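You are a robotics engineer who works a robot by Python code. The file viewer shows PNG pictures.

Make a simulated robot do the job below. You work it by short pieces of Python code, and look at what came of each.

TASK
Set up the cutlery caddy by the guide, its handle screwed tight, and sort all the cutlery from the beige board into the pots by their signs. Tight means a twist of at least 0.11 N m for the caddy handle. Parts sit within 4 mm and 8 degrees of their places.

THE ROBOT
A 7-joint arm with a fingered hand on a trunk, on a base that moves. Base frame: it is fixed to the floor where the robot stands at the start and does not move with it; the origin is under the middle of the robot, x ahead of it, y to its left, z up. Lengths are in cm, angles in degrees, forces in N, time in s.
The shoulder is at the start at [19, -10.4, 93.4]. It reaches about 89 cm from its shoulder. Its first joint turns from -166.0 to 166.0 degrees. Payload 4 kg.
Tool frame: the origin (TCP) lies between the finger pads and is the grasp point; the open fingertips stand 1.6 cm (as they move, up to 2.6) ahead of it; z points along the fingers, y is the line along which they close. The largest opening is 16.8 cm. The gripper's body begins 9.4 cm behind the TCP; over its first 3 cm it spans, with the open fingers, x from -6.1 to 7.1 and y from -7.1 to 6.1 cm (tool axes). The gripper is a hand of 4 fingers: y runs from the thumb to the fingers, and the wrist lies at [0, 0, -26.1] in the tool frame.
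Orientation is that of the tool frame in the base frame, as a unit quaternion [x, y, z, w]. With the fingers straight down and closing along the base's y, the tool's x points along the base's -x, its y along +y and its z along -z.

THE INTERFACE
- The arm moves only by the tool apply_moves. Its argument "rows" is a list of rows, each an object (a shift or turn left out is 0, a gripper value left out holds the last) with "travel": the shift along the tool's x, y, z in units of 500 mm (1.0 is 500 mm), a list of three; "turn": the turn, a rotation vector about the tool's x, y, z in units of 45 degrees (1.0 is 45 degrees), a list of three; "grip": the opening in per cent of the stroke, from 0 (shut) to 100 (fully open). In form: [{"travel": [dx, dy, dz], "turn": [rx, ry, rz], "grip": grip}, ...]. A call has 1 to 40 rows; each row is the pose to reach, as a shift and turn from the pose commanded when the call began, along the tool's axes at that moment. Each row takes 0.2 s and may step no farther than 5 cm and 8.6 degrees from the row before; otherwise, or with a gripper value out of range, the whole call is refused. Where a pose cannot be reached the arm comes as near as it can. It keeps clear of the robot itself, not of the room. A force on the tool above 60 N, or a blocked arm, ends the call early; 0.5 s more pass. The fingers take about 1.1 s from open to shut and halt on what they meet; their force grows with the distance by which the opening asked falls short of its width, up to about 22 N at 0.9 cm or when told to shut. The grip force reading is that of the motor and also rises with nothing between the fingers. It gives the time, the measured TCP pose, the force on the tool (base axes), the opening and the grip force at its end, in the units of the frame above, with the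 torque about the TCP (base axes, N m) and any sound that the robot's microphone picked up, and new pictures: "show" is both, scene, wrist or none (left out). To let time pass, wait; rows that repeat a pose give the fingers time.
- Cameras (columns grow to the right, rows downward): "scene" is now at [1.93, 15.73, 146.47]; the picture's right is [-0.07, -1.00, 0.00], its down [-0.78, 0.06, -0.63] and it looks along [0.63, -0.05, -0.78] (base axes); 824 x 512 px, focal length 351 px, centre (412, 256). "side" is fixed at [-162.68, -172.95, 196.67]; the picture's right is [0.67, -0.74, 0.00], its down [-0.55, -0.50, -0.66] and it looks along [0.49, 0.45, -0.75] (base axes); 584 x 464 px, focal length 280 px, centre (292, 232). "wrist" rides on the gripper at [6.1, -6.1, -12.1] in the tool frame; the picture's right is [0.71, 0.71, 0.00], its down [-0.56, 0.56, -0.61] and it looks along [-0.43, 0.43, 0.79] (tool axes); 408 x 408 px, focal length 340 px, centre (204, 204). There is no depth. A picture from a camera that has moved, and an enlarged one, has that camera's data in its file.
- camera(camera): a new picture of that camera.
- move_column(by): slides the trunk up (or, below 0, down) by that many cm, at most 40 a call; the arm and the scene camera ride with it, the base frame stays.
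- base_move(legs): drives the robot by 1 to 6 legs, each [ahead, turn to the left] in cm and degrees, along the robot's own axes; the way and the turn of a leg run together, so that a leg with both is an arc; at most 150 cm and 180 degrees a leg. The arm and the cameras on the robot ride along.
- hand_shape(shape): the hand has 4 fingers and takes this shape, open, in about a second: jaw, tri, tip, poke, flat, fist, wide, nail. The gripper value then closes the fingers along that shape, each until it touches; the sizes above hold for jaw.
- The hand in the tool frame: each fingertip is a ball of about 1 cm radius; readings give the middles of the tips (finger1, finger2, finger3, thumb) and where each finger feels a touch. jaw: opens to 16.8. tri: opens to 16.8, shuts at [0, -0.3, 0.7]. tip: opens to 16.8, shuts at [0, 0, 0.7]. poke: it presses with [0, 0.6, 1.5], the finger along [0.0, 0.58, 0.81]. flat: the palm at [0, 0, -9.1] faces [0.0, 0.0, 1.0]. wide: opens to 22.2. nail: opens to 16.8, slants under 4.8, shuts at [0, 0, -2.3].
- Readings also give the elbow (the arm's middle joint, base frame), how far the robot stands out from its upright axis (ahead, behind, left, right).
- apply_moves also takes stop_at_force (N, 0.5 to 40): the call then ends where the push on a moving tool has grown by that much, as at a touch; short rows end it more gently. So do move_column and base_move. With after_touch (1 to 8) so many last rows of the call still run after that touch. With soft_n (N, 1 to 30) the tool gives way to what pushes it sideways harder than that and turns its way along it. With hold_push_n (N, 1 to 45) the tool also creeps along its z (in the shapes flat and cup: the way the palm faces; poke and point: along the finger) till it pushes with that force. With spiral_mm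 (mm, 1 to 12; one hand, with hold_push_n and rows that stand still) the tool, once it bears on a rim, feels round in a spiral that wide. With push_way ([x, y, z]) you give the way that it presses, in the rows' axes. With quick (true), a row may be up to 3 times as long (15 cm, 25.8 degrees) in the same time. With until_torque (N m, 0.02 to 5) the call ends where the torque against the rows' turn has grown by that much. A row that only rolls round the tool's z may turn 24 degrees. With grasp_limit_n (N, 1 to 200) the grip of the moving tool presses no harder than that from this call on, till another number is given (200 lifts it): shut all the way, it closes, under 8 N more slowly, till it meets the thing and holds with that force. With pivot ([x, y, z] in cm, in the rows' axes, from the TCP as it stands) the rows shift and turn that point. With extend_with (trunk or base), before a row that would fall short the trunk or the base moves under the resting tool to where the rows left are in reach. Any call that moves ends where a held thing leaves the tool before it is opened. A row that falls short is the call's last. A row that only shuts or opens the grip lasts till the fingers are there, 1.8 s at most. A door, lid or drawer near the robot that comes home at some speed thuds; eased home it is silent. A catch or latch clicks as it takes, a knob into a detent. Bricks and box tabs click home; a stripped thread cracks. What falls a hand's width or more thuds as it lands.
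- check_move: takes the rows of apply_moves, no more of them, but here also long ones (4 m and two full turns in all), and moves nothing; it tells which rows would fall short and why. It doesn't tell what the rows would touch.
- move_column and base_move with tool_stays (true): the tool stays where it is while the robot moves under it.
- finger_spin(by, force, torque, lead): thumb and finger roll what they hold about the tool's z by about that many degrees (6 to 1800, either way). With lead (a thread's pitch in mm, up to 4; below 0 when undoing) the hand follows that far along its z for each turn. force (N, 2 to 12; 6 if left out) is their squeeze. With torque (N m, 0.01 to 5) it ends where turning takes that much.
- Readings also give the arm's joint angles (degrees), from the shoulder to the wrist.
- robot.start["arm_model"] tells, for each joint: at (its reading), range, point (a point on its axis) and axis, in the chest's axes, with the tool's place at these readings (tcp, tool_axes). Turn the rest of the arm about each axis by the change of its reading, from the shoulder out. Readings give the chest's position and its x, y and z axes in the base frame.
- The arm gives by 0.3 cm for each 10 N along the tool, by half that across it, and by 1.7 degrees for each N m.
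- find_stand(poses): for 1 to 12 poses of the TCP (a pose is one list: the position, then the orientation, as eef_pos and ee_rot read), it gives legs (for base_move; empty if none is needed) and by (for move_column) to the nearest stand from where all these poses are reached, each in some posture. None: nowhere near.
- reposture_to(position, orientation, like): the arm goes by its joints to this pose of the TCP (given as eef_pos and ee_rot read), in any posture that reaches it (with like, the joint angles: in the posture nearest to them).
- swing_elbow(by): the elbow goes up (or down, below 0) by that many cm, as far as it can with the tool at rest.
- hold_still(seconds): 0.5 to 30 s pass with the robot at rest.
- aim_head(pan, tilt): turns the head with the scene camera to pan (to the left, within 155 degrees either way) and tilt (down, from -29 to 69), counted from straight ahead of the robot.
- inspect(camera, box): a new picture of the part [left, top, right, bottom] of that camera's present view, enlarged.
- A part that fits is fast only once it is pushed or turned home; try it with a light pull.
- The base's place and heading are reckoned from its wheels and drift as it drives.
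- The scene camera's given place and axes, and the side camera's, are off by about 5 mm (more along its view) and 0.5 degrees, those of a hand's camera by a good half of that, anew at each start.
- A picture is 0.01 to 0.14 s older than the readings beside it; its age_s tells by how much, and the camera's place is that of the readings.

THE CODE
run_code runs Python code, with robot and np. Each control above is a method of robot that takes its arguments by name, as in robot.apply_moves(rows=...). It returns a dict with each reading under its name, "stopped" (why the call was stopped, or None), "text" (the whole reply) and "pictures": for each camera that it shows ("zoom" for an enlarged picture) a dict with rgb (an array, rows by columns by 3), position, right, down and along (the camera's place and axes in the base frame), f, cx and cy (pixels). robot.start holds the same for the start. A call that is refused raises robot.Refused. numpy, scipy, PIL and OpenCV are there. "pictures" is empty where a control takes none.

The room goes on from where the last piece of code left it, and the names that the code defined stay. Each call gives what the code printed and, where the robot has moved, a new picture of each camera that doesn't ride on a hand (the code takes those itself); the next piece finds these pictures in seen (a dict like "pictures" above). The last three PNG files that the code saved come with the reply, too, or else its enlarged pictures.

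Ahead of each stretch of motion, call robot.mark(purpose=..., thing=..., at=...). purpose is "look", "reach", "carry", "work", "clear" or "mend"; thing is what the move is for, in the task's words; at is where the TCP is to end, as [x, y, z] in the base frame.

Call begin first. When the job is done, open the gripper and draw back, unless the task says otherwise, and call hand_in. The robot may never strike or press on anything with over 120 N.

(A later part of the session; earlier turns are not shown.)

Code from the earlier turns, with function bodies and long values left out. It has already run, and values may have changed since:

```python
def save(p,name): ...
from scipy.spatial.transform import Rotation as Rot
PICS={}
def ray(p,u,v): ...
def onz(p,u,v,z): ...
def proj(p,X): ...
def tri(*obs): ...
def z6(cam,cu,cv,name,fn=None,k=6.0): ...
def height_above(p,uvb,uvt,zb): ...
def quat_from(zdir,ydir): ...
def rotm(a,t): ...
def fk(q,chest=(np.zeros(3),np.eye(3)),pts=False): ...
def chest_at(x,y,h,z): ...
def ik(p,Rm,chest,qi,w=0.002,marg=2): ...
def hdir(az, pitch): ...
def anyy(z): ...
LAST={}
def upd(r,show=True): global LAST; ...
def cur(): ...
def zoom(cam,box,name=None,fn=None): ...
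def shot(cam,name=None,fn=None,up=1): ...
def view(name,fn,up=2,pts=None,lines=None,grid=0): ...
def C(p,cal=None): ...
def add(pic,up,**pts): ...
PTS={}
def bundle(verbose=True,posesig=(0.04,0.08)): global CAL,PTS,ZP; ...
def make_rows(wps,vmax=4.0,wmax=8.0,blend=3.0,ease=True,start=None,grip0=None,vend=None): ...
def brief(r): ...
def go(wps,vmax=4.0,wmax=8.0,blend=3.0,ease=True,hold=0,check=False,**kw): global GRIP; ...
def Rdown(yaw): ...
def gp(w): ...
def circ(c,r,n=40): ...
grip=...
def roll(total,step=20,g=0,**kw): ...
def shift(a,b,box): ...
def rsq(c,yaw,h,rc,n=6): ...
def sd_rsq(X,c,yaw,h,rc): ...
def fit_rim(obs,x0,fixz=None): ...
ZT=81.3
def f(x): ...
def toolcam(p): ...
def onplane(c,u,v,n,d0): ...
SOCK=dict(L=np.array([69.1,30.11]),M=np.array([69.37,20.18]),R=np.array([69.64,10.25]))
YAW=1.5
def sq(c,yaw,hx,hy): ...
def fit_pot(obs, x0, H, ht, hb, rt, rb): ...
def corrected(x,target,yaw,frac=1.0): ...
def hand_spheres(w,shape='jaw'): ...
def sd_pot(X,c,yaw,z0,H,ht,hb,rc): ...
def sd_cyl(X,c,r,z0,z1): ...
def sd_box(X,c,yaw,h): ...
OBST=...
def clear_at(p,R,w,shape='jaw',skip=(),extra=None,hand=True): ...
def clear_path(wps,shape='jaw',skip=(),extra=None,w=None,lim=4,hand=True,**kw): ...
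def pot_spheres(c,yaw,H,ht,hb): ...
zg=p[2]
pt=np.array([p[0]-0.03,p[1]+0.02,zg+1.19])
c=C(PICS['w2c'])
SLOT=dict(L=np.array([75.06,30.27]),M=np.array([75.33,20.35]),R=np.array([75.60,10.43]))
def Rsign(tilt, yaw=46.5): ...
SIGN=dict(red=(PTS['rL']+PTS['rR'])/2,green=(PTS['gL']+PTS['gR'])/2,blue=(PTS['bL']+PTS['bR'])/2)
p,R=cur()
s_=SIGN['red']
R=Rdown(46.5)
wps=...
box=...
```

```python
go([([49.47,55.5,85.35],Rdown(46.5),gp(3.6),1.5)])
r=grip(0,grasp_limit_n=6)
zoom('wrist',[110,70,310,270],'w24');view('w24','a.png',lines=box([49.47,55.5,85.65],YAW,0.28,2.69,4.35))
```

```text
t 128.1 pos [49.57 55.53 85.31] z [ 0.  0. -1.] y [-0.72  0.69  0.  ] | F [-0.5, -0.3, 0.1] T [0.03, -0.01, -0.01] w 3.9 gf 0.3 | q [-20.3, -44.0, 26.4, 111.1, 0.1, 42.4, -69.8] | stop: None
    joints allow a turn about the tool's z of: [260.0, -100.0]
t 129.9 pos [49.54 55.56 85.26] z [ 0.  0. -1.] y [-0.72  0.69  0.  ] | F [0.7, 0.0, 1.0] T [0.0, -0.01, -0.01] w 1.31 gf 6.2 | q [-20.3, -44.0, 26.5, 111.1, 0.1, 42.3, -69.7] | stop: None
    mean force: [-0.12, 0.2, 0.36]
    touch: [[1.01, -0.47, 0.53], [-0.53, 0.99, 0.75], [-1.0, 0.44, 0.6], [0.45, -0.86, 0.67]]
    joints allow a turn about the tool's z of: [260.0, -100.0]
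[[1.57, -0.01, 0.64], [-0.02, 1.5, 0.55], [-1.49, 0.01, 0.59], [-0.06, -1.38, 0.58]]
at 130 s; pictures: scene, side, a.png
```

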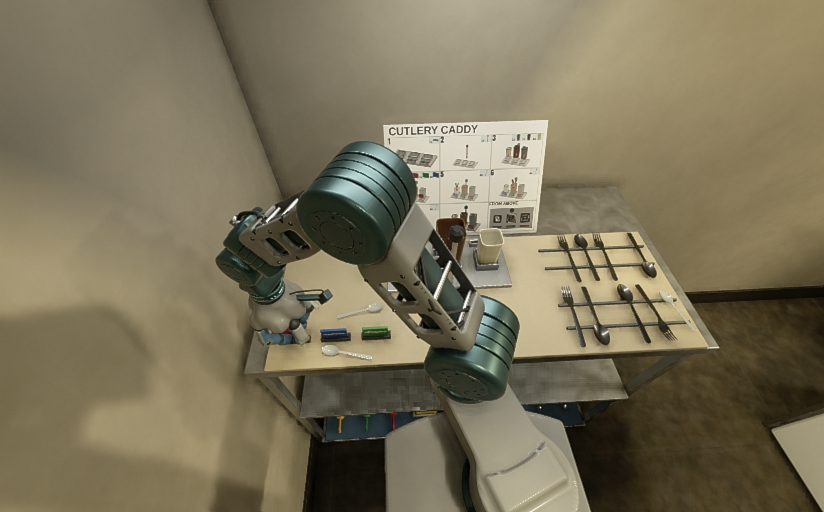

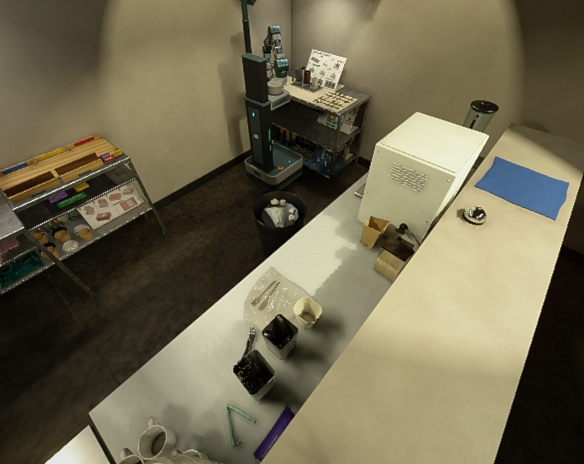

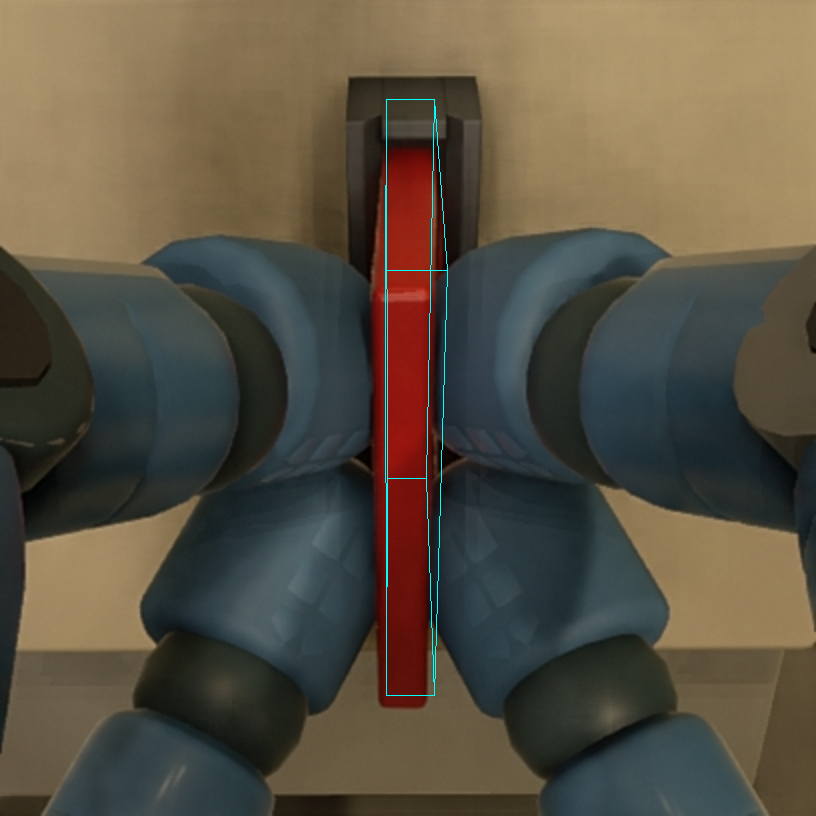

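```python
p,R=cur();BT=np.array([0,0,p[2]-ZT-0.05])
def sign_spheres():
    return np.array([[-a/2**.5,a/2**.5,z,0.3] for a in(-2.45,-1.2,0,1.2,2.45) for z in(BT[2]-0.3,BT[2]-2,BT[2]-4.0)])
Rt=Rsign(18);S_=SLOT['L']
ph=np.array([S_[0]+0.15,S_[1],84.7])-Rt.apply(BT);print(ph)
wps=[(p+[0,0,2.4],R,0,1.5),(p+[3,-0.5,6],R,0,3),([72,46,93],Rsign(11),0),([77.3,37,92],Rsign(18),0,3.5),(ph+[0.4,0.8,1.6],Rt,0,2.5),(ph,Rt,0,1.2)]
go(wps,check=True,blend=2)
robot.mark(purpose='carry',thing='FORKS sign',at=(ph-[0.9,0,2.1]).tolist())
if clear_path(wps,skip=('table',),extra=sign_spheres(),w=1.3,blend=2)>0.5:
    go(wps,blend=2)
    zoom('wrist',[130,50,290,210],'w25')
    ln=[sq([*S_,ZP],YAW,0.735,3.23),sq([*S_,ZP+1.3],YAW,0.735,3.23),sq([*S_,ZP+1.1],YAW,0.35,2.85)]
    view('w25','a.png',lines=ln);shot('wrist','w25f','b.png',2)
```

```text
[76.42 30.3  88.42]
17 rows: would fall short: row 11, 12, 13, 14, 15 (row 11: the arm can't take that pose from this posture; short by 3.2 cm and 2.0 degrees; another posture of the arm reaches the last pose; with extend_with the robot looks for a place from which the rows are in reach)
fingertips at the last pose, as now bent (base frame): [[75.4, 29.2, 88.4], [75.3, 31.3, 88.4], [77.3, 31.3, 87.7], [77.3, 29.3, 87.7]]
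17 rows; clearances: {'guide': (2.9, 16), 'plate': (2.2, 16), 'sockets': (2.6, 16), 'brown': (2.6, 16), 'grey': (1.0, 15)}
t 132.8 pos [73.31 43.75 92.88] z [-0.22 -0.01 -0.98] y [-0.71  0.69  0.15] | F [-0.6, 0.2, 0.0] T [-0.02, 0.02, 0.01] w 1.32 gf 6.2 | q [-27.4, 11.2, 50.4, 55.2, -43.2, 85.1, -75.3] | stop: None
    touch: [[1.02, -0.46, 0.59], [-0.55, 0.97, 0.64], [-0.84, 0.51, 0.6], [0.42, -0.97, 0.59]]
    out of reach, approached as far as the arm can: row 11 (row 11: the arm can't take that pose from this posture; short by 3.3 cm and 2.0 degrees)
    joints allow a turn about the tool's z of: [250.0, -100.0]
at 133 s; pictures: scene, side, a.png, b.png
```

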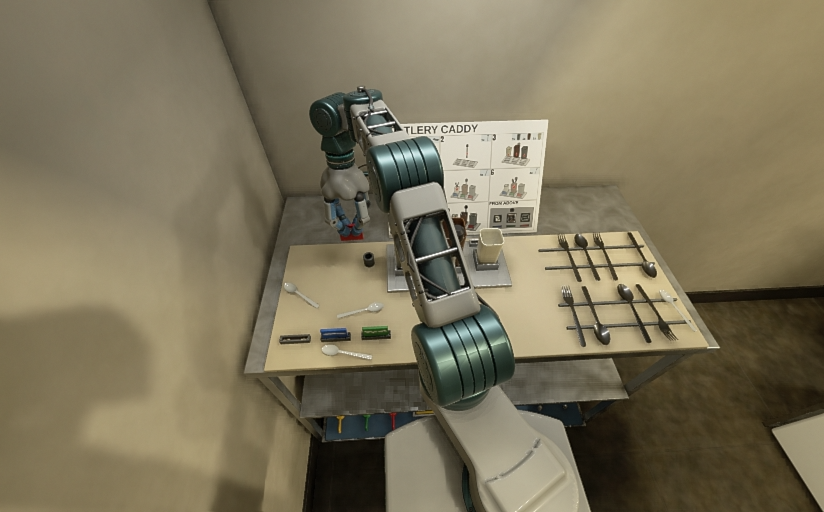

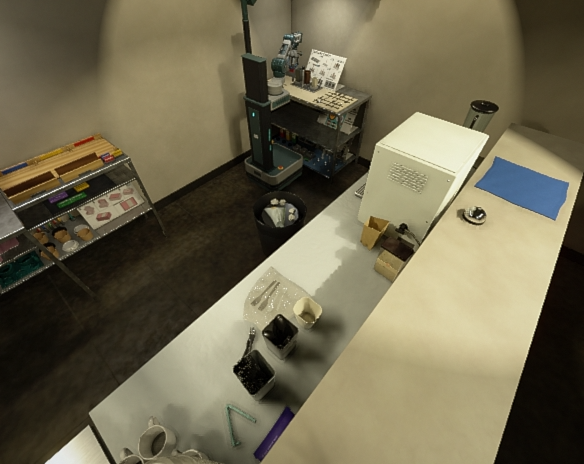

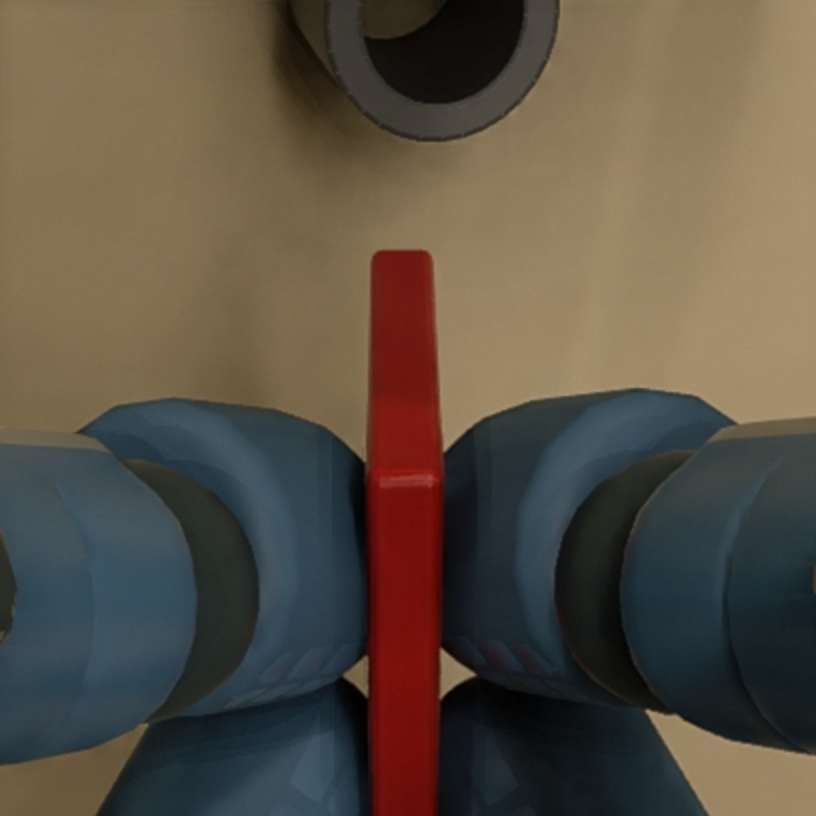

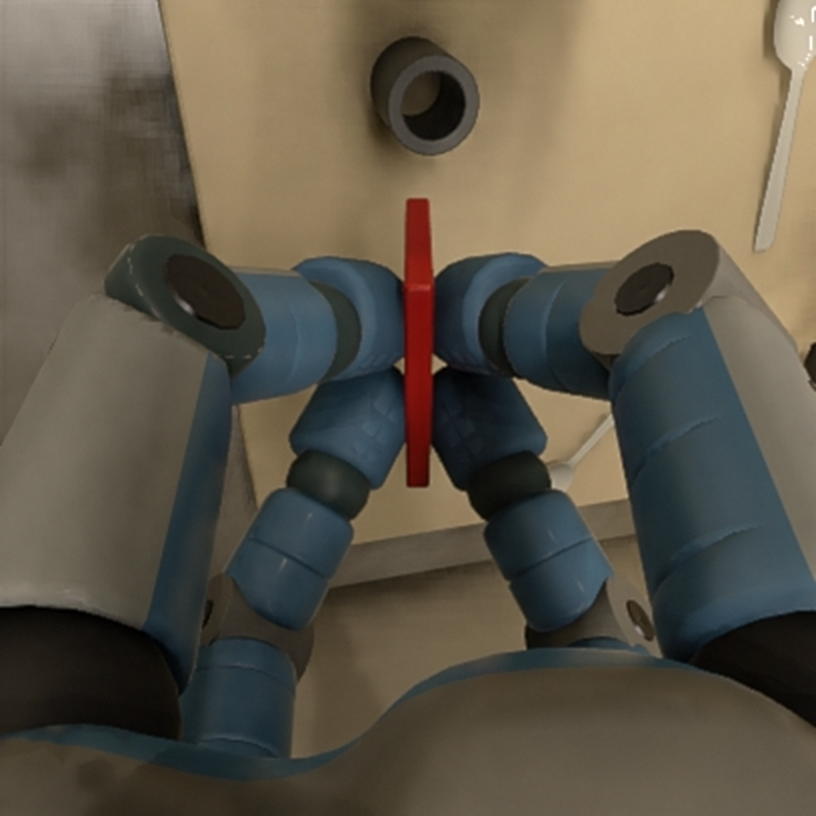

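```python
def chest_now():
    return (np.array(LAST['chest position'],float),np.array(LAST['chest axes'],float).T)
ch=chest_now();qn=np.array(LAST['joint angles']);print(fk(qn,ch)[0],cur()[0])
def Rsign2(tilt,side=0,yaw=46.5): # side: wrist leaning to the left (+y)
    return Rot.from_rotvec(np.radians(tilt)*np.array([-np.sin(np.radians(YAW)),np.cos(np.radians(YAW)),0]))*Rot.from_rotvec(-np.radians(side)*np.array([np.cos(np.radians(YAW)),np.sin(np.radians(YAW)),0]))*Rdown(yaw)
for zc in (110.4,108.3,100,95):
    c2=(np.array([ch[0][0],ch[0][1],zc]),ch[1]);print('chest',zc)
    for key in 'LMR':
        for tilt in (13,17):
            Rt=Rsign2(tilt);out=[]
            for zb in (84.7,82.6):
                p=np.array([*SLOT[key],zb])-Rt.apply(BT)
                q,e=ik(p,Rt,c2,np.array([-10,-5,45,60,0,85,-110.]),w=0.004);out.append((q.round(0).tolist(),round(e,2)))
            print('  ',key,tilt,out)
```

```text
[73.21 43.73 92.97] [73.31 43.75 92.88]
chest 110.4
   L 13 [([-7.0, -5.0, 46.0, 76.0, -8.0, 71.0, -115.0], np.float64(0.0)), ([-6.0, -5.0, 48.0, 76.0, -8.0, 68.0, -115.0], np.float64(0.0))]
   L 17 [([-9.0, -1.0, 52.0, 67.0, -14.0, 78.0, -111.0], np.float64(0.0)), ([-8.0, -2.0, 54.0, 68.0, -12.0, 75.0, -112.0], np.float64(0.0))]
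   M 13 [([2.0, -5.0, 43.0, 81.0, -3.0, 69.0, -128.0], np.float64(0.0)), ([2.0, -5.0, 45.0, 82.0, -2.0, 66.0, -128.0], np.float64(0.0))]
   M 17 [([1.0, -4.0, 48.0, 73.0, -5.0, 75.0, -127.0], np.float64(0.0)), ([1.0, -4.0, 50.0, 74.0, -4.0, 73.0, -127.0], np.float64(0.0))]
   R 13 [([9.0, -4.0, 43.0, 81.0, 3.0, 69.0, -142.0], np.float64(0.0)), ([9.0, -4.0, 46.0, 81.0, 2.0, 66.0, -141.0], np.float64(0.0))]
   R 17 [([11.0, -6.0, 49.0, 73.0, 4.0, 76.0, -142.0], np.float64(0.0)), ([10.0, -5.0, 51.0, 73.0, 4.0, 73.0, -142.0], np.float64(0.0))]
chest 108.3
   L 13 [([-7.0, -4.0, 44.0, 75.0, -10.0, 73.0, -114.0], np.float64(0.0)), ([-7.0, -5.0, 46.0, 76.0, -8.0, 71.0, -115.0], np.float64(0.0))]
   L 17 [([-10.0, 2.0, 50.0, 66.0, -17.0, 81.0, -109.0], np.float64(0.0)), ([-9.0, -1.0, 52.0, 67.0, -14.0, 78.0, -111.0], np.float64(0.0))]
   M 13 [([2.0, -5.0, 41.0, 81.0, -3.0, 72.0, -128.0], np.float64(0.0)), ([2.0, -5.0, 43.0, 81.0, -3.0, 69.0, -128.0], np.float64(0.0))]
   M 17 [([1.0, -4.0, 46.0, 73.0, -5.0, 78.0, -126.0], np.float64(0.0)), ([1.0, -4.0, 48.0, 73.0, -5.0, 75.0, -127.0], np.float64(0.0))]
   R 13 [([10.0, -5.0, 41.0, 80.0, 3.0, 72.0, -142.0], np.float64(0.0)), ([9.0, -4.0, 43.0, 81.0, 3.0, 69.0, -142.0], np.float64(0.0))]
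   R 17 [([12.0, -7.0, 47.0, 72.0, 4.0, 79.0, -142.0], np.float64(0.0)), ([11.0, -6.0, 49.0, 73.0, 4.0, 76.0, -142.0], np.float64(0.0))]
chest 100
   L 13 [([-18.0, 13.0, 41.0, 65.0, -30.0, 88.0, -100.0], np.float64(0.05)), ([-11.0, 2.0, 40.0, 70.0, -18.0, 83.0, -108.0], np.float64(0.0))]
   L 17 [([-30.0, 23.0, 49.0, 50.0, 19.0, 98.0, -145.0], np.float64(0.01)), ([-21.0, 17.0, 46.0, 61.0, -30.0, 89.0, -100.0], np.float64(0.85))]
   M 13 [([1.0, -4.0, 35.0, 74.0, -8.0, 85.0, -124.0], np.float64(0.0)), ([2.0, -5.0, 36.0, 76.0, -6.0, 81.0, -125.0], np.float64(0.0))]
   M 17 [([-10.0, 12.0, 41.0, 64.0, -12.0, 92.0, -124.0], np.float64(0.01)), ([-2.0, 1.0, 41.0, 68.0, -12.0, 88.0, -121.0], np.float64(0.0))]
   R 13 [([15.0, -12.0, 36.0, 72.0, 5.0, 85.0, -142.0], np.float64(0.01)), ([12.0, -8.0, 37.0, 75.0, 4.0, 81.0, -142.0], np.float64(0.0))]
   R 17 [([20.0, -15.0, 43.0, 60.0, -19.0, 93.0, -120.0], np.float64(0.01)), ([22.0, -21.0, 44.0, 64.0, 1.0, 90.0, -136.0], np.float64(0.01))]
chest 95
   L 13 [([-22.0, 12.0, 39.0, 56.0, 19.0, 98.0, -143.0], np.float64(0.01)), ([-33.0, 26.0, 43.0, 55.0, 17.0, 96.0, -144.0], np.float64(0.02))]
   L 17 [([-13.0, 0.0, 44.0, 48.0, 16.0, 104.0, -138.0], np.float64(0.01)), ([-19.0, 7.0, 45.0, 51.0, 20.0, 101.0, -142.0], np.float64(0.01))]
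   M 13 [([-12.0, 14.0, 34.0, 65.0, -1.0, 94.0, -134.0], np.float64(0.01)), ([-5.0, 6.0, 34.0, 69.0, -14.0, 90.0, -121.0], np.float64(0.01))]
   M 17 [([-6.0, 5.0, 39.0, 57.0, 4.0, 100.0, -137.0], np.float64(0.01)), ([-11.0, 11.0, 40.0, 60.0, 2.0, 97.0, -136.0], np.float64(0.01))]
   R 13 [([11.0, -3.0, 35.0, 64.0, -20.0, 95.0, -122.0], np.float64(0.0)), ([23.0, -19.0, 37.0, 64.0, -17.0, 92.0, -120.0], np.float64(0.01))]
   R 17 [([6.0, 3.0, 40.0, 56.0, -12.0, 101.0, -131.0], np.float64(0.0)), ([8.0, 0.0, 41.0, 59.0, -17.0, 97.0, -125.0], np.float64(0.0))]
at 133 s; pictures: none, as the robot has not moved
```

```python
def reach_ok(wps,verbose=True,**kw):
    rows,_=make_rows(wps,**kw);t=robot.check_move(rows=rows)['text'].split('\n')[0]
    ok=t.startswith('every row is in reach')
    if verbose and not ok: print('CHECK:',t)
    return ok
def safe_go(wps,minclear=0.5,shape='jaw',skip=(),extra=None,w=None,vmax=4.0,wmax=8.0,blend=3.0,ease=True,**kw):
    mk=dict(vmax=vmax,wmax=wmax,blend=blend,ease=ease)
    a=reach_ok(wps,**mk);b=clear_path(wps,shape=shape,skip=skip,extra=extra,w=w,**mk)
    if a and b>=minclear: return go(wps,**mk,**kw)
    print('NOT RUN')
TILT=16;Rt=Rsign2(TILT);S_=SLOT['L']
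ph=np.array([S_[0]+0.15,S_[1],84.7])-Rt.apply(BT);print(ph)
wps=[([76.6,38.5,90],Rsign2(12,2),0,3),([77.4,33,89.5],Rsign2(14,0.5),0,2.5),(ph+[0.5,0.4,0.7],Rt,0,2),(ph,Rt,0,1.0)]
r=safe_go(wps,minclear=0.3,skip=('table',),extra=sign_spheres(),w=1.3,blend=2)
if r:
    zoom('wrist',[130,50,290,210],'w25')
    ln=[sq([*S_,ZP],YAW,0.735,3.23),sq([*S_,ZP+1.3],YAW,0.735,3.23),sq([*S_,ZP+1.1],YAW,0.35,2.85)]
    view('w25','a.png',lines=ln);shot('wrist','w25f','b.png',2)
```

```text
[76.29 30.3  88.46]
8 rows; clearances: {'guide': (3.0, 4), 'cup': (3.7, 2), 'plate': (2.2, 7), 'sockets': (2.5, 7), 'brown': (2.5, 7), 'grey': (0.7, 3)}
t 135.0 pos [76.17 30.23 88.39] z [-0.28 -0.01 -0.96] y [-0.7   0.69  0.19] | F [-1.3, -0.2, -0.1] T [-0.03, 0.0, -0.03] w 1.22 gf 5.8 | q [-3.0, -8.4, 49.0, 67.3, -16.6, 79.0, -106.8] | stop: None
    touch: [[1.01, -0.45, 0.58], [-0.52, 0.97, 0.64], [-0.9, 0.54, 0.54], [0.49, -0.9, 0.52]]
    joints allow a turn about the tool's z of: [360.0, -110.0]
at 135 s; pictures: scene, side, a.png, b.png
```

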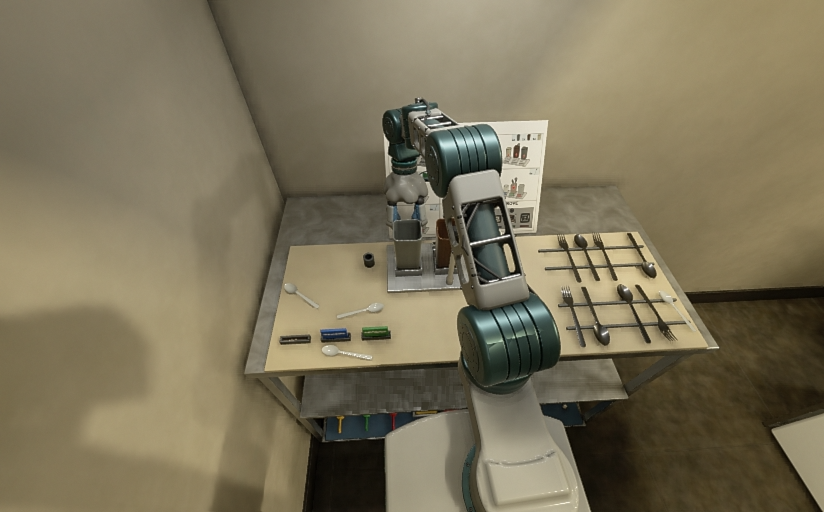

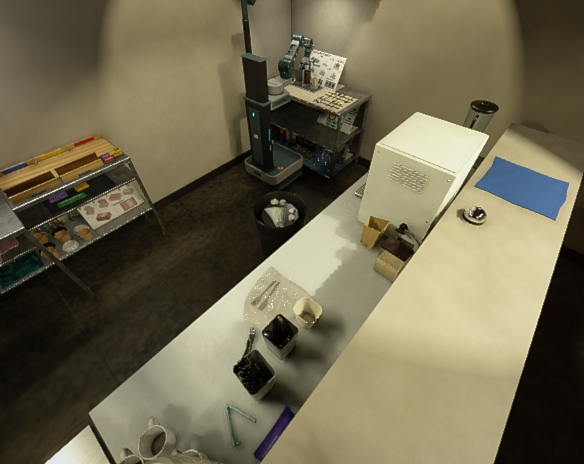

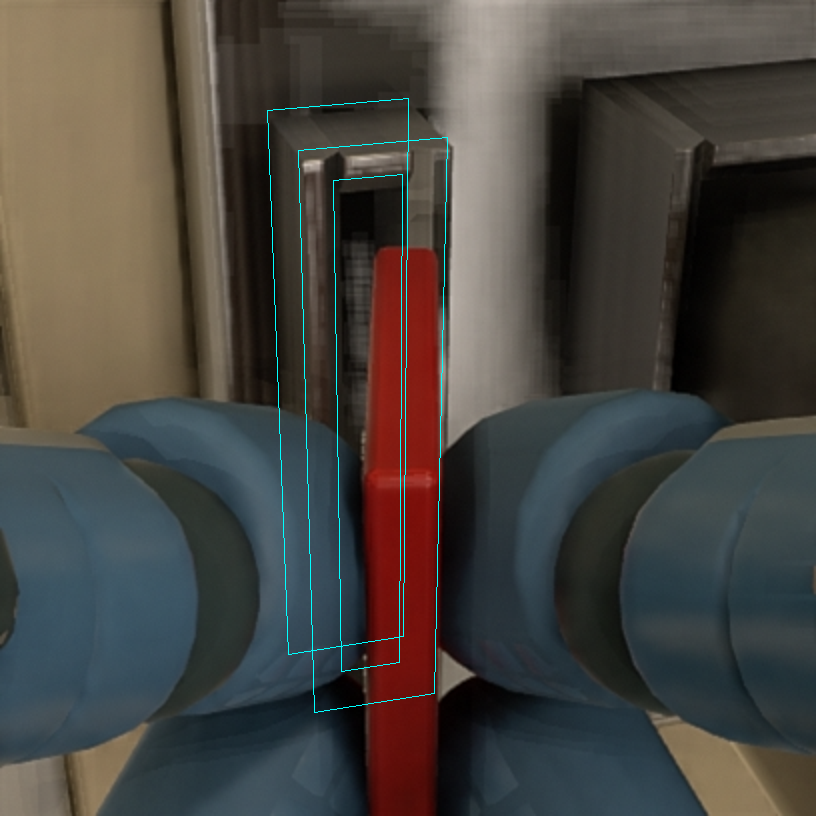

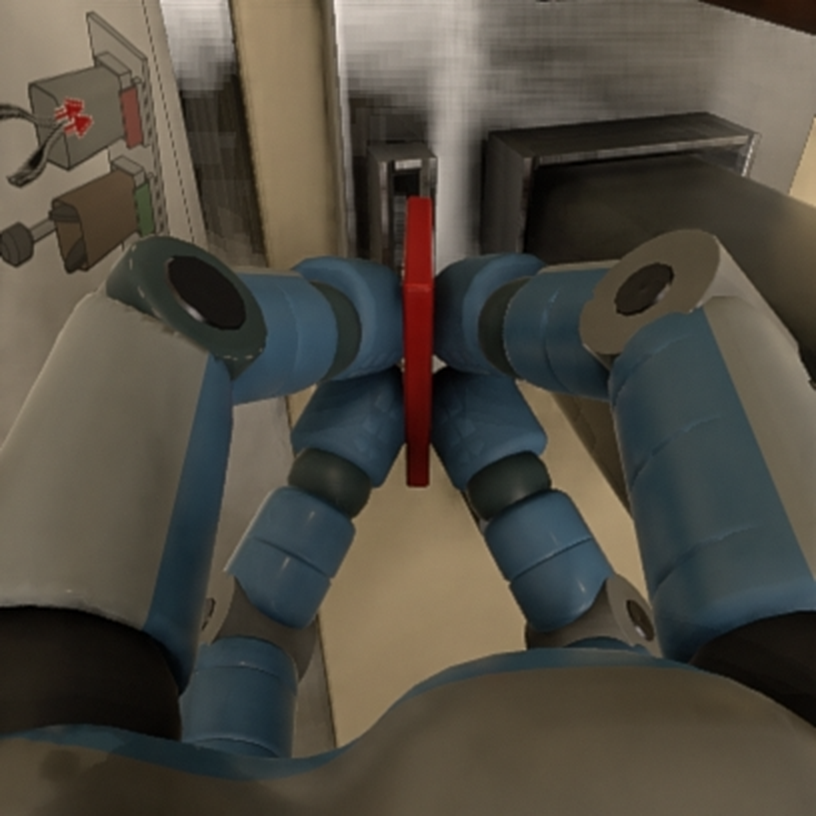

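```python
EX=np.array([np.cos(np.radians(YAW)),np.sin(np.radians(YAW)),0]);EY=np.array([-EX[1],EX[0],0]);EZ=np.array([0,0,1.])
def sign_offsets(pic,uvb,uvslot,key):
    c=C(PICS[pic]);p,R=PICS[pic]['eef']
    b=onplane(c,uvb[0]/2,uvb[1]/2,R.apply([0,0,1]),R.apply([0,0,1])@(p+R.apply(BT)))+2.69*EY   # middle of the lower edge
    s=onz(c,uvslot[0]/2,uvslot[1]/2,ZP+1.3)+3.23*EY
    print('sign bottom',b,'tool',R.inv().apply(b-p),'slot',s,'model',SLOT[key],'d across %.2f along %.2f up %.2f'%((b-s)@EX,(b-s)@EY,(b-s)[2]))
    return b,s
b,s=sign_offsets('w25',(405,247),(377,152),'L')
```

```text
sign bottom [75.   30.42 84.67] tool [-0.11  0.22  3.9 ] slot [75.03 30.35 83.79] model [75.06 30.27] d across -0.02 along 0.07 up 0.88
at 135 s; pictures: none, as the robot has not moved
```

```python
def insert_sign(b,s,tilt,F=4.0):
    p,R=cur();d=s-b;t=np.radians(tilt);L=BT[2]-0.6;ph_=np.radians(3.5)
    w1=p+d+EX*0.05+EZ*(-0.04)
    w2=p+d-EX*0.05+EZ*(-0.69)
    w3=p+d-EX*0.08-EX*L*(np.sin(t)-np.sin(ph_))+EZ*(-1.29+L*(np.cos(ph_)-np.cos(t)))
    r=go([(w1,R,0,0.35),(w2,R,0,0.3),(w3+EZ*0.15,R,0,0.25),(w3-EZ*0.3,R,0,0.2)],blend=0,ease=False,stop_at_force=F)
    print('from the seated pose',cur()[0]-w3);return r
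r=insert_sign(b,s,TILT)
zoom('wrist',[130,50,290,210],'w26');view('w26','a.png')
zoom('side',[290,60,330,92],'sd26','b.png')
```

```text
t 136.8 pos [76.35 30.21 87.07] z [-0.28 -0.01 -0.96] y [-0.7   0.69  0.19] | F [-0.9, -0.6, 2.8] T [0.03, 0.05, -0.02] w 1.29 gf 6.1 | q [-2.3, -9.4, 50.5, 67.5, -15.0, 77.4, -108.1] | stop: stopped in row 7: the force on the tool changed by as much as was asked; the commanded pose now lies on the row's line, as far along as the tool got
    touch: [[0.94, -0.52, 0.6], [-0.52, 1.02, 0.56], [-0.95, 0.49, 0.49], [0.52, -0.91, 0.5]]
    joints allow a turn about the tool's z of: [360.0, -120.0]
    stopped in row 7: the force on the tool changed by as much as was asked; the commanded pose now lies on the row's line, as far along as the tool got
from the seated pose [0.95 0.07 0.72]
at 137 s; pictures: scene, side, a.png, b.png
```

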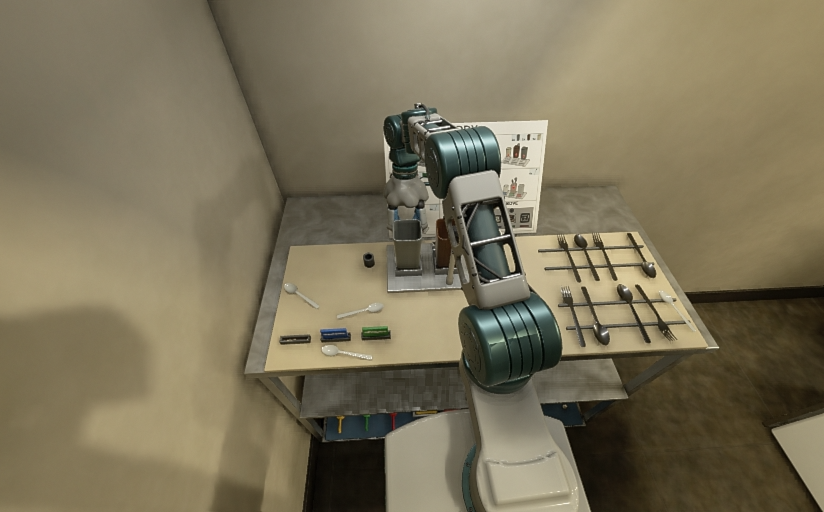

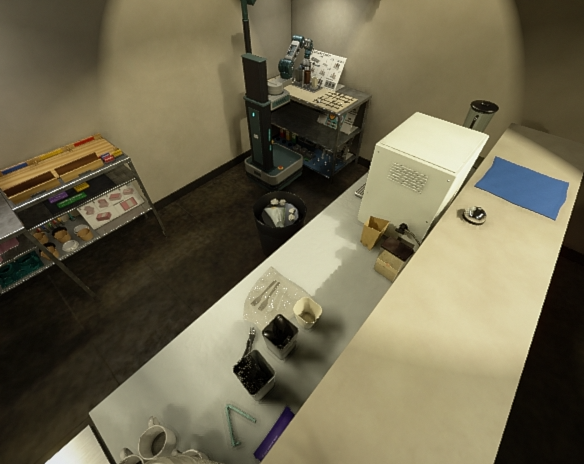

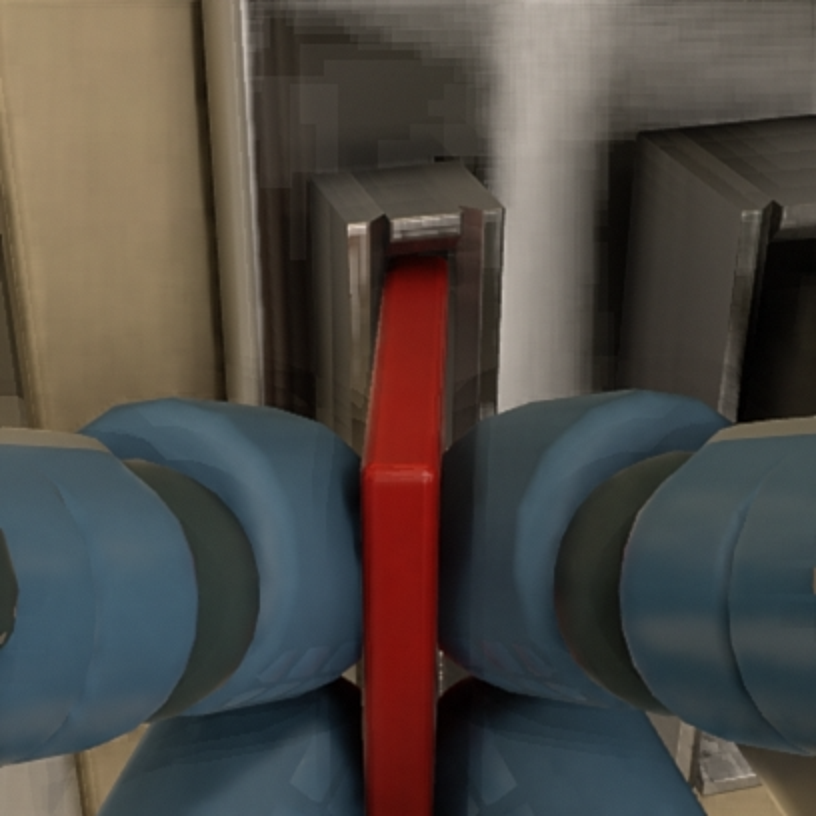

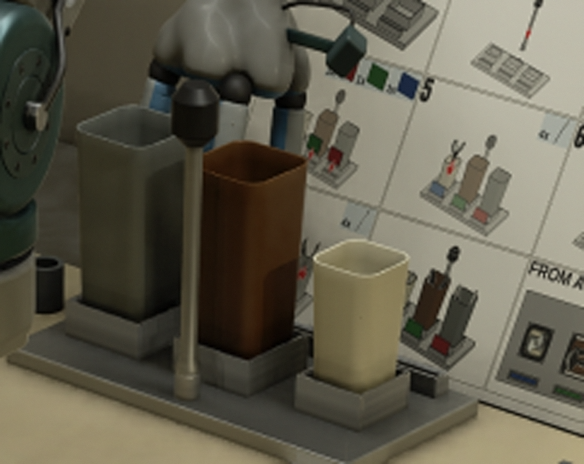

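```python
p,R=cur()
r=go([(p-EX*0.45-EZ*0.05,R,0,0.25),(p-EX*0.78-EZ*0.5,R,0,0.25),(p-EX*0.8-EZ*1.1,R,0,0.2)],blend=0,ease=False,stop_at_force=4.5)
print(cur()[0]-p)
zoom('wrist',[130,50,290,210],'w27');view('w27','a.png');shot('wrist','w27f','b.png',2)
```

```text
t 138.2 pos [75.94 30.12 87.18] z [-0.27 -0.01 -0.96] y [-0.7   0.69  0.19] | F [-0.1, -0.6, 2.3] T [0.04, -0.01, -0.05] w 1.2 gf 5.4 | q [-1.7, -10.4, 49.3, 69.5, -14.1, 76.2, -108.6] | stop: stopped in row 4: the force on the tool changed by as much as was asked; the commanded pose now lies on the row's line, as far along as the tool got
    touch: [[0.99, -0.5, 0.64], [-0.46, 1.01, 0.57], [-0.93, 0.49, 0.67], [0.49, -0.88, 0.62]]
    joints allow a turn about the tool's z of: [360.0, -120.0]
    stopped in row 4: the force on the tool changed by as much as was asked; the commanded pose now lies on the row's line, as far along as the tool got
[-0.41 -0.09  0.11]
at 138 s; pictures: scene, side, a.png, b.png
```

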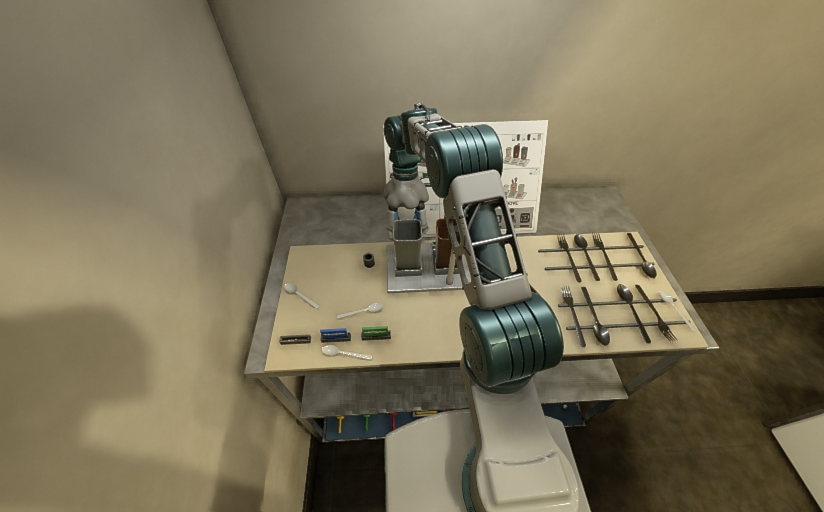

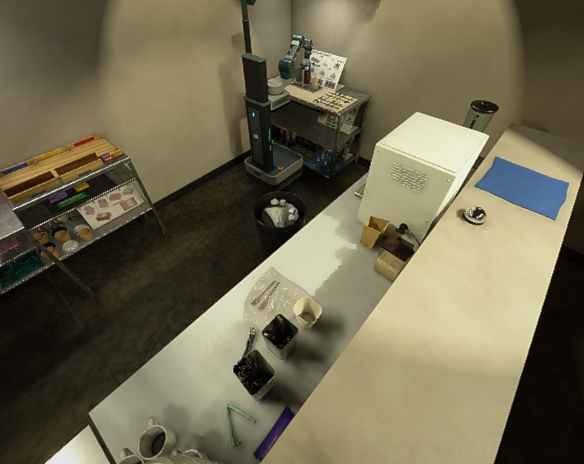

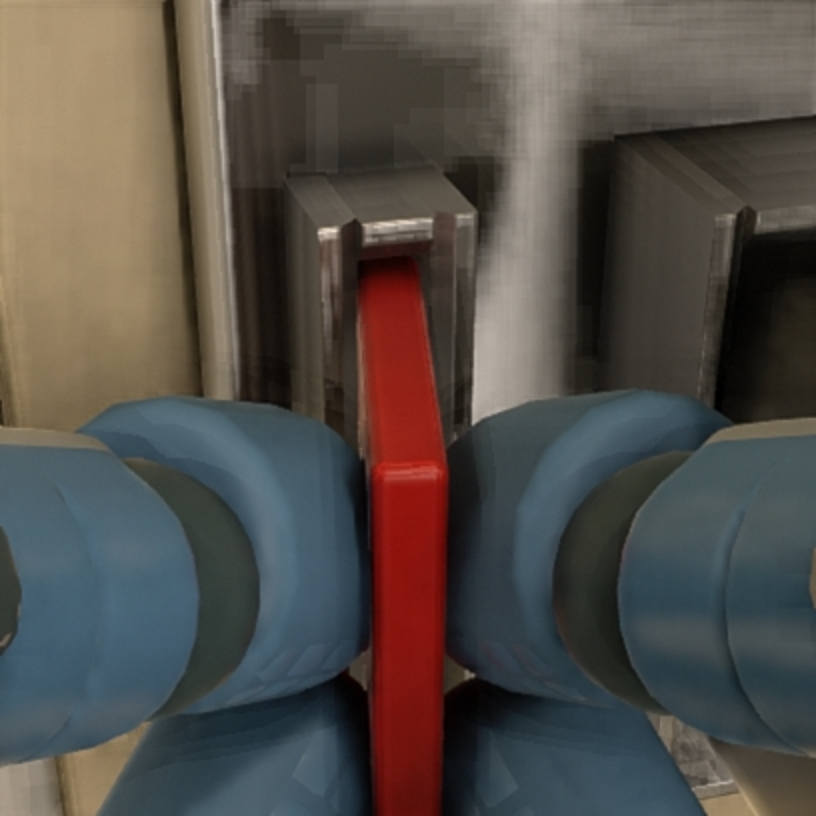

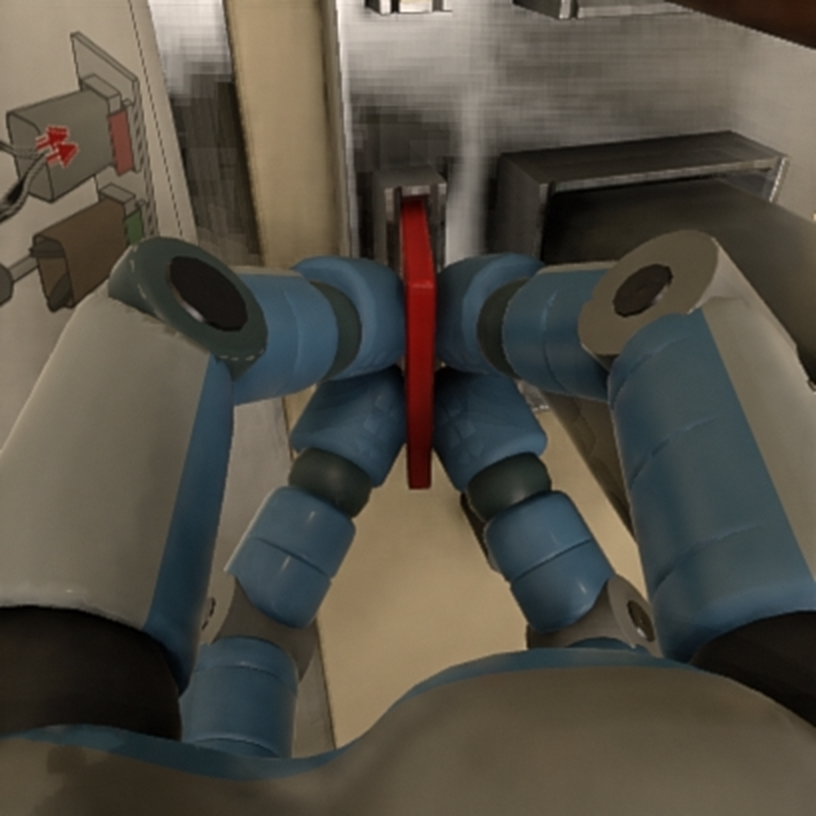

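```python
for pic,sl,cb,ct in [('w26',dict(out_top=(425,212),in_top=(425,236),in_low=(423,251),base=(383,166)),(417,258),(401,464)),('w27',dict(out_top=(397,218),in_top=(397,240),in_low=(395,255),base=(358,171)),(388,258),(409,463))]:
    c=C(PICS[pic]);print(pic,c['position'])
    print({k:onz(c,u/2,v/2,z)[1].round(2) for (k,(u,v)),z in zip(sl.items(),[83.79,83.79,83.55,ZP])})
    print('bottom corner y at z',[(z,onz(c,cb[0]/2,cb[1]/2,z)[1].round(2)) for z in(83.6,83.35,83.1,82.5)],'top corner',[(z,onz(c,ct[0]/2,ct[1]/2,z)[1].round(2)) for z in(87.3,87.5,87.7)])
c=C(PICS['w27f']);print('top left',[(z,onz(c,420/2,488/2,z)[1].round(2)) for z in(87.3,87.5,87.7)])
c=C(PICS['w23a']);print('holder: base',onz(c,431/2,100/2,ZT),'top',[onz(c,433/2,v/2,ZT+1.3)[1].round(2) for v in(141,162,667)],'sign top',[(z,[onz(c,438/2,v/2,z)[1].round(2) for v in(298,781)]) for z in(85.4,85.65,85.9)])
```

```text
w26 [79.96 21.63 98.57]
{'out_top': np.float64(26.9), 'in_top': np.float64(27.12), 'in_low': np.float64(27.35), 'base': np.float64(26.89)}
bottom corner y at z [(83.6, np.float64(27.39)), (83.35, np.float64(27.49)), (83.1, np.float64(27.58)), (82.5, np.float64(27.81))] top corner [(87.3, np.float64(27.53)), (87.5, np.float64(27.43)), (87.7, np.float64(27.32))]
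w27 [79.67 21.72 98.59]
{'out_top': np.float64(27.08), 'in_top': np.float64(27.28), 'in_low': np.float64(27.51), 'base': np.float64(27.07)}
bottom corner y at z [(83.6, np.float64(27.51)), (83.35, np.float64(27.61)), (83.1, np.float64(27.71)), (82.5, np.float64(27.94))] top corner [(87.3, np.float64(27.67)), (87.5, np.float64(27.57)), (87.7, np.float64(27.46))]
top left [(87.3, np.float64(33.17)), (87.5, np.float64(32.97)), (87.7, np.float64(32.77))]
holder: base [49.53 52.37 81.3 ] top [np.float64(52.39), np.float64(52.6), np.float64(58.79)] sign top [(85.4, [np.float64(52.9), np.float64(58.4)]), (85.65, [np.float64(52.8), np.float64(58.21)]), (85.9, [np.float64(52.69), np.float64(58.01)])]
at 138 s; pictures: none, as the robot has not moved
```

```python
p,R=cur()
r=go([(p-EX*0.3-EY*0.15+EZ*0.05,R,0,0.2),(p-EX*0.35-EY*0.15-EZ*1.1,R,0,0.2)],blend=0,ease=False,stop_at_force=4.0)
print(cur()[0]-p)
zoom('wrist',[130,50,290,210],'w28');view('w28','a.png');shot('wrist','w28f','b.png',2)
```

```text
t 139.9 pos [75.63 30.06 86.82] z [-0.27 -0.01 -0.96] y [-0.7   0.69  0.19] | F [-1.3, -0.4, 0.3] T [-0.02, -0.07, 0.01] w 1.26 gf 6.2 | q [-1.3, -11.1, 48.9, 70.8, -13.5, 75.4, -109.0] | stop: stopped in row 6: the force on the tool changed by as much as was asked; the commanded pose now lies on the row's line, as far along as the tool got
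    touch: [[0.99, -0.51, 0.55], [-0.48, 0.97, 0.47], [-0.88, 0.49, 0.69], [0.53, -0.93, 0.74]]
    joints allow a turn about the tool's z of: [360.0, -120.0]
    stopped in row 6: the force on the tool changed by as much as was asked; the commanded pose now lies on the row's line, as far along as the tool got
[-0.31 -0.06 -0.36]
at 140 s; pictures: scene, side, a.png, b.png
```

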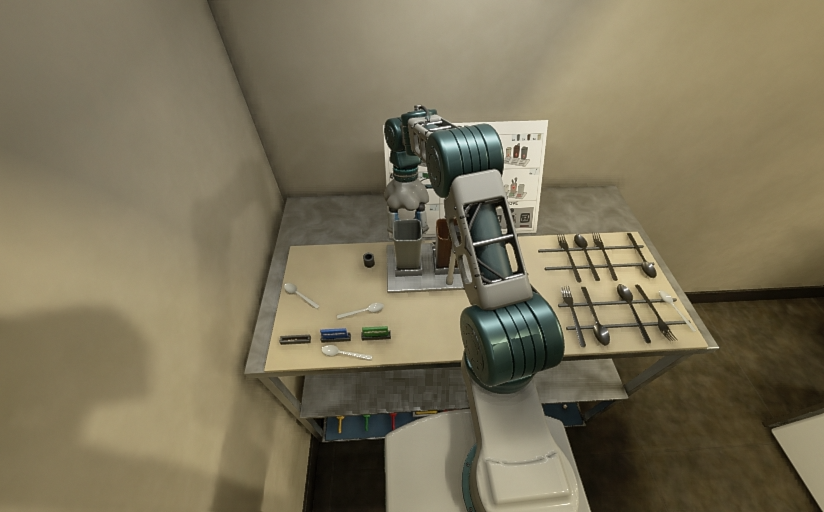

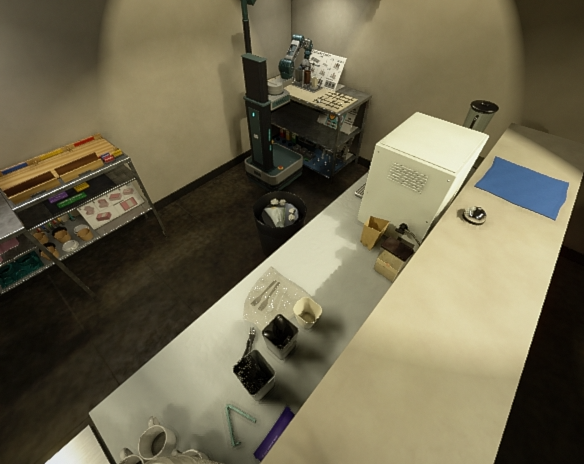

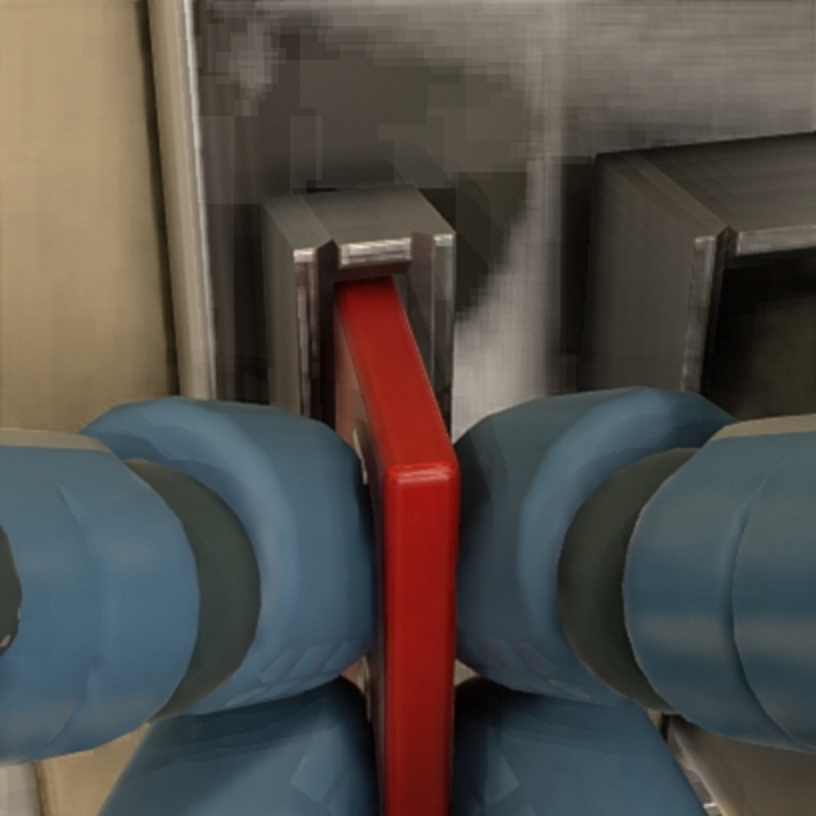

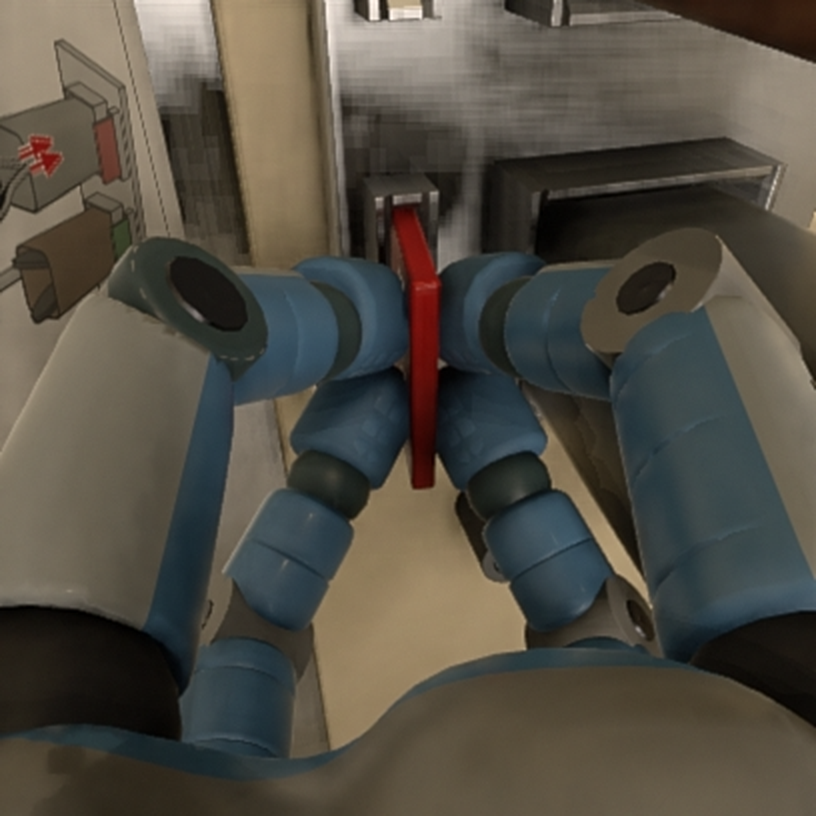

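```python
def lean(pic,uvb,uvt,yb):
    c=C(PICS[pic]);A_=onplane(c,uvb[0]/2,uvb[1]/2,EY,yb);B_=onplane(c,uvt[0]/2,uvt[1]/2,EY,yb);d=B_-A_
    print(pic,A_,B_,'lean',np.degrees(np.arctan2(d@EX,d[2])).round(1))
for pic,ub,ut,us in[('w26',(417,258),(401,464),(425,212)),('w27',(388,258),(409,463),(397,218)),('w28',(364,280),(421,465),(374,241))]:
    e=onz(C(PICS[pic]),us[0]/2,us[1]/2,ZP+1.3);lean(pic,ub,ut,e@EY+0.5)
p,R=cur()
r=go([(p-EX*0.28,R,0,0.2),(p-EX*0.33-EZ*0.9,R,0,0.2)],blend=0,ease=False,stop_at_force=4.5)
print(cur()[0]-p)
zoom('wrist',[130,50,290,210],'w29');view('w29','a.png');shot('wrist','w29f','b.png',2)
```

```text
w26 [75.16 27.4  83.57] [76.48 27.43 87.49] lean 18.6
w27 [75.2  27.58 83.43] [76.17 27.6  87.43] lean 13.7
w28 [75.14 27.47 83.4 ] [75.69 27.49 87.03] lean 8.6
t 141.7 pos [75.47 29.88 86.48] z [-0.28 -0.01 -0.96] y [-0.7   0.69  0.19] | F [1.8, 1.2, 0.7] T [-0.01, -0.09, 0.01] w 1.23 gf 6.5 | q [-1.1, -11.3, 49.0, 71.5, -13.5, 74.8, -109.0] | stop: stopped in row 6: the force on the tool changed by as much as was asked; the commanded pose now lies on the row's line, as far along as the tool got
    touch: [[1.04, -0.48, 0.56], [-0.45, 1.0, 0.53], [-0.91, 0.53, 0.71], [0.53, -0.89, 0.75]]
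    joints allow a turn about the tool's z of: [360.0, -120.0]
    stopped in row 6: the force on the tool changed by as much as was asked; the commanded pose now lies on the row's line, as far along as the tool got
[-0.16 -0.18 -0.34]
at 142 s; pictures: scene, side, a.png, b.png
```

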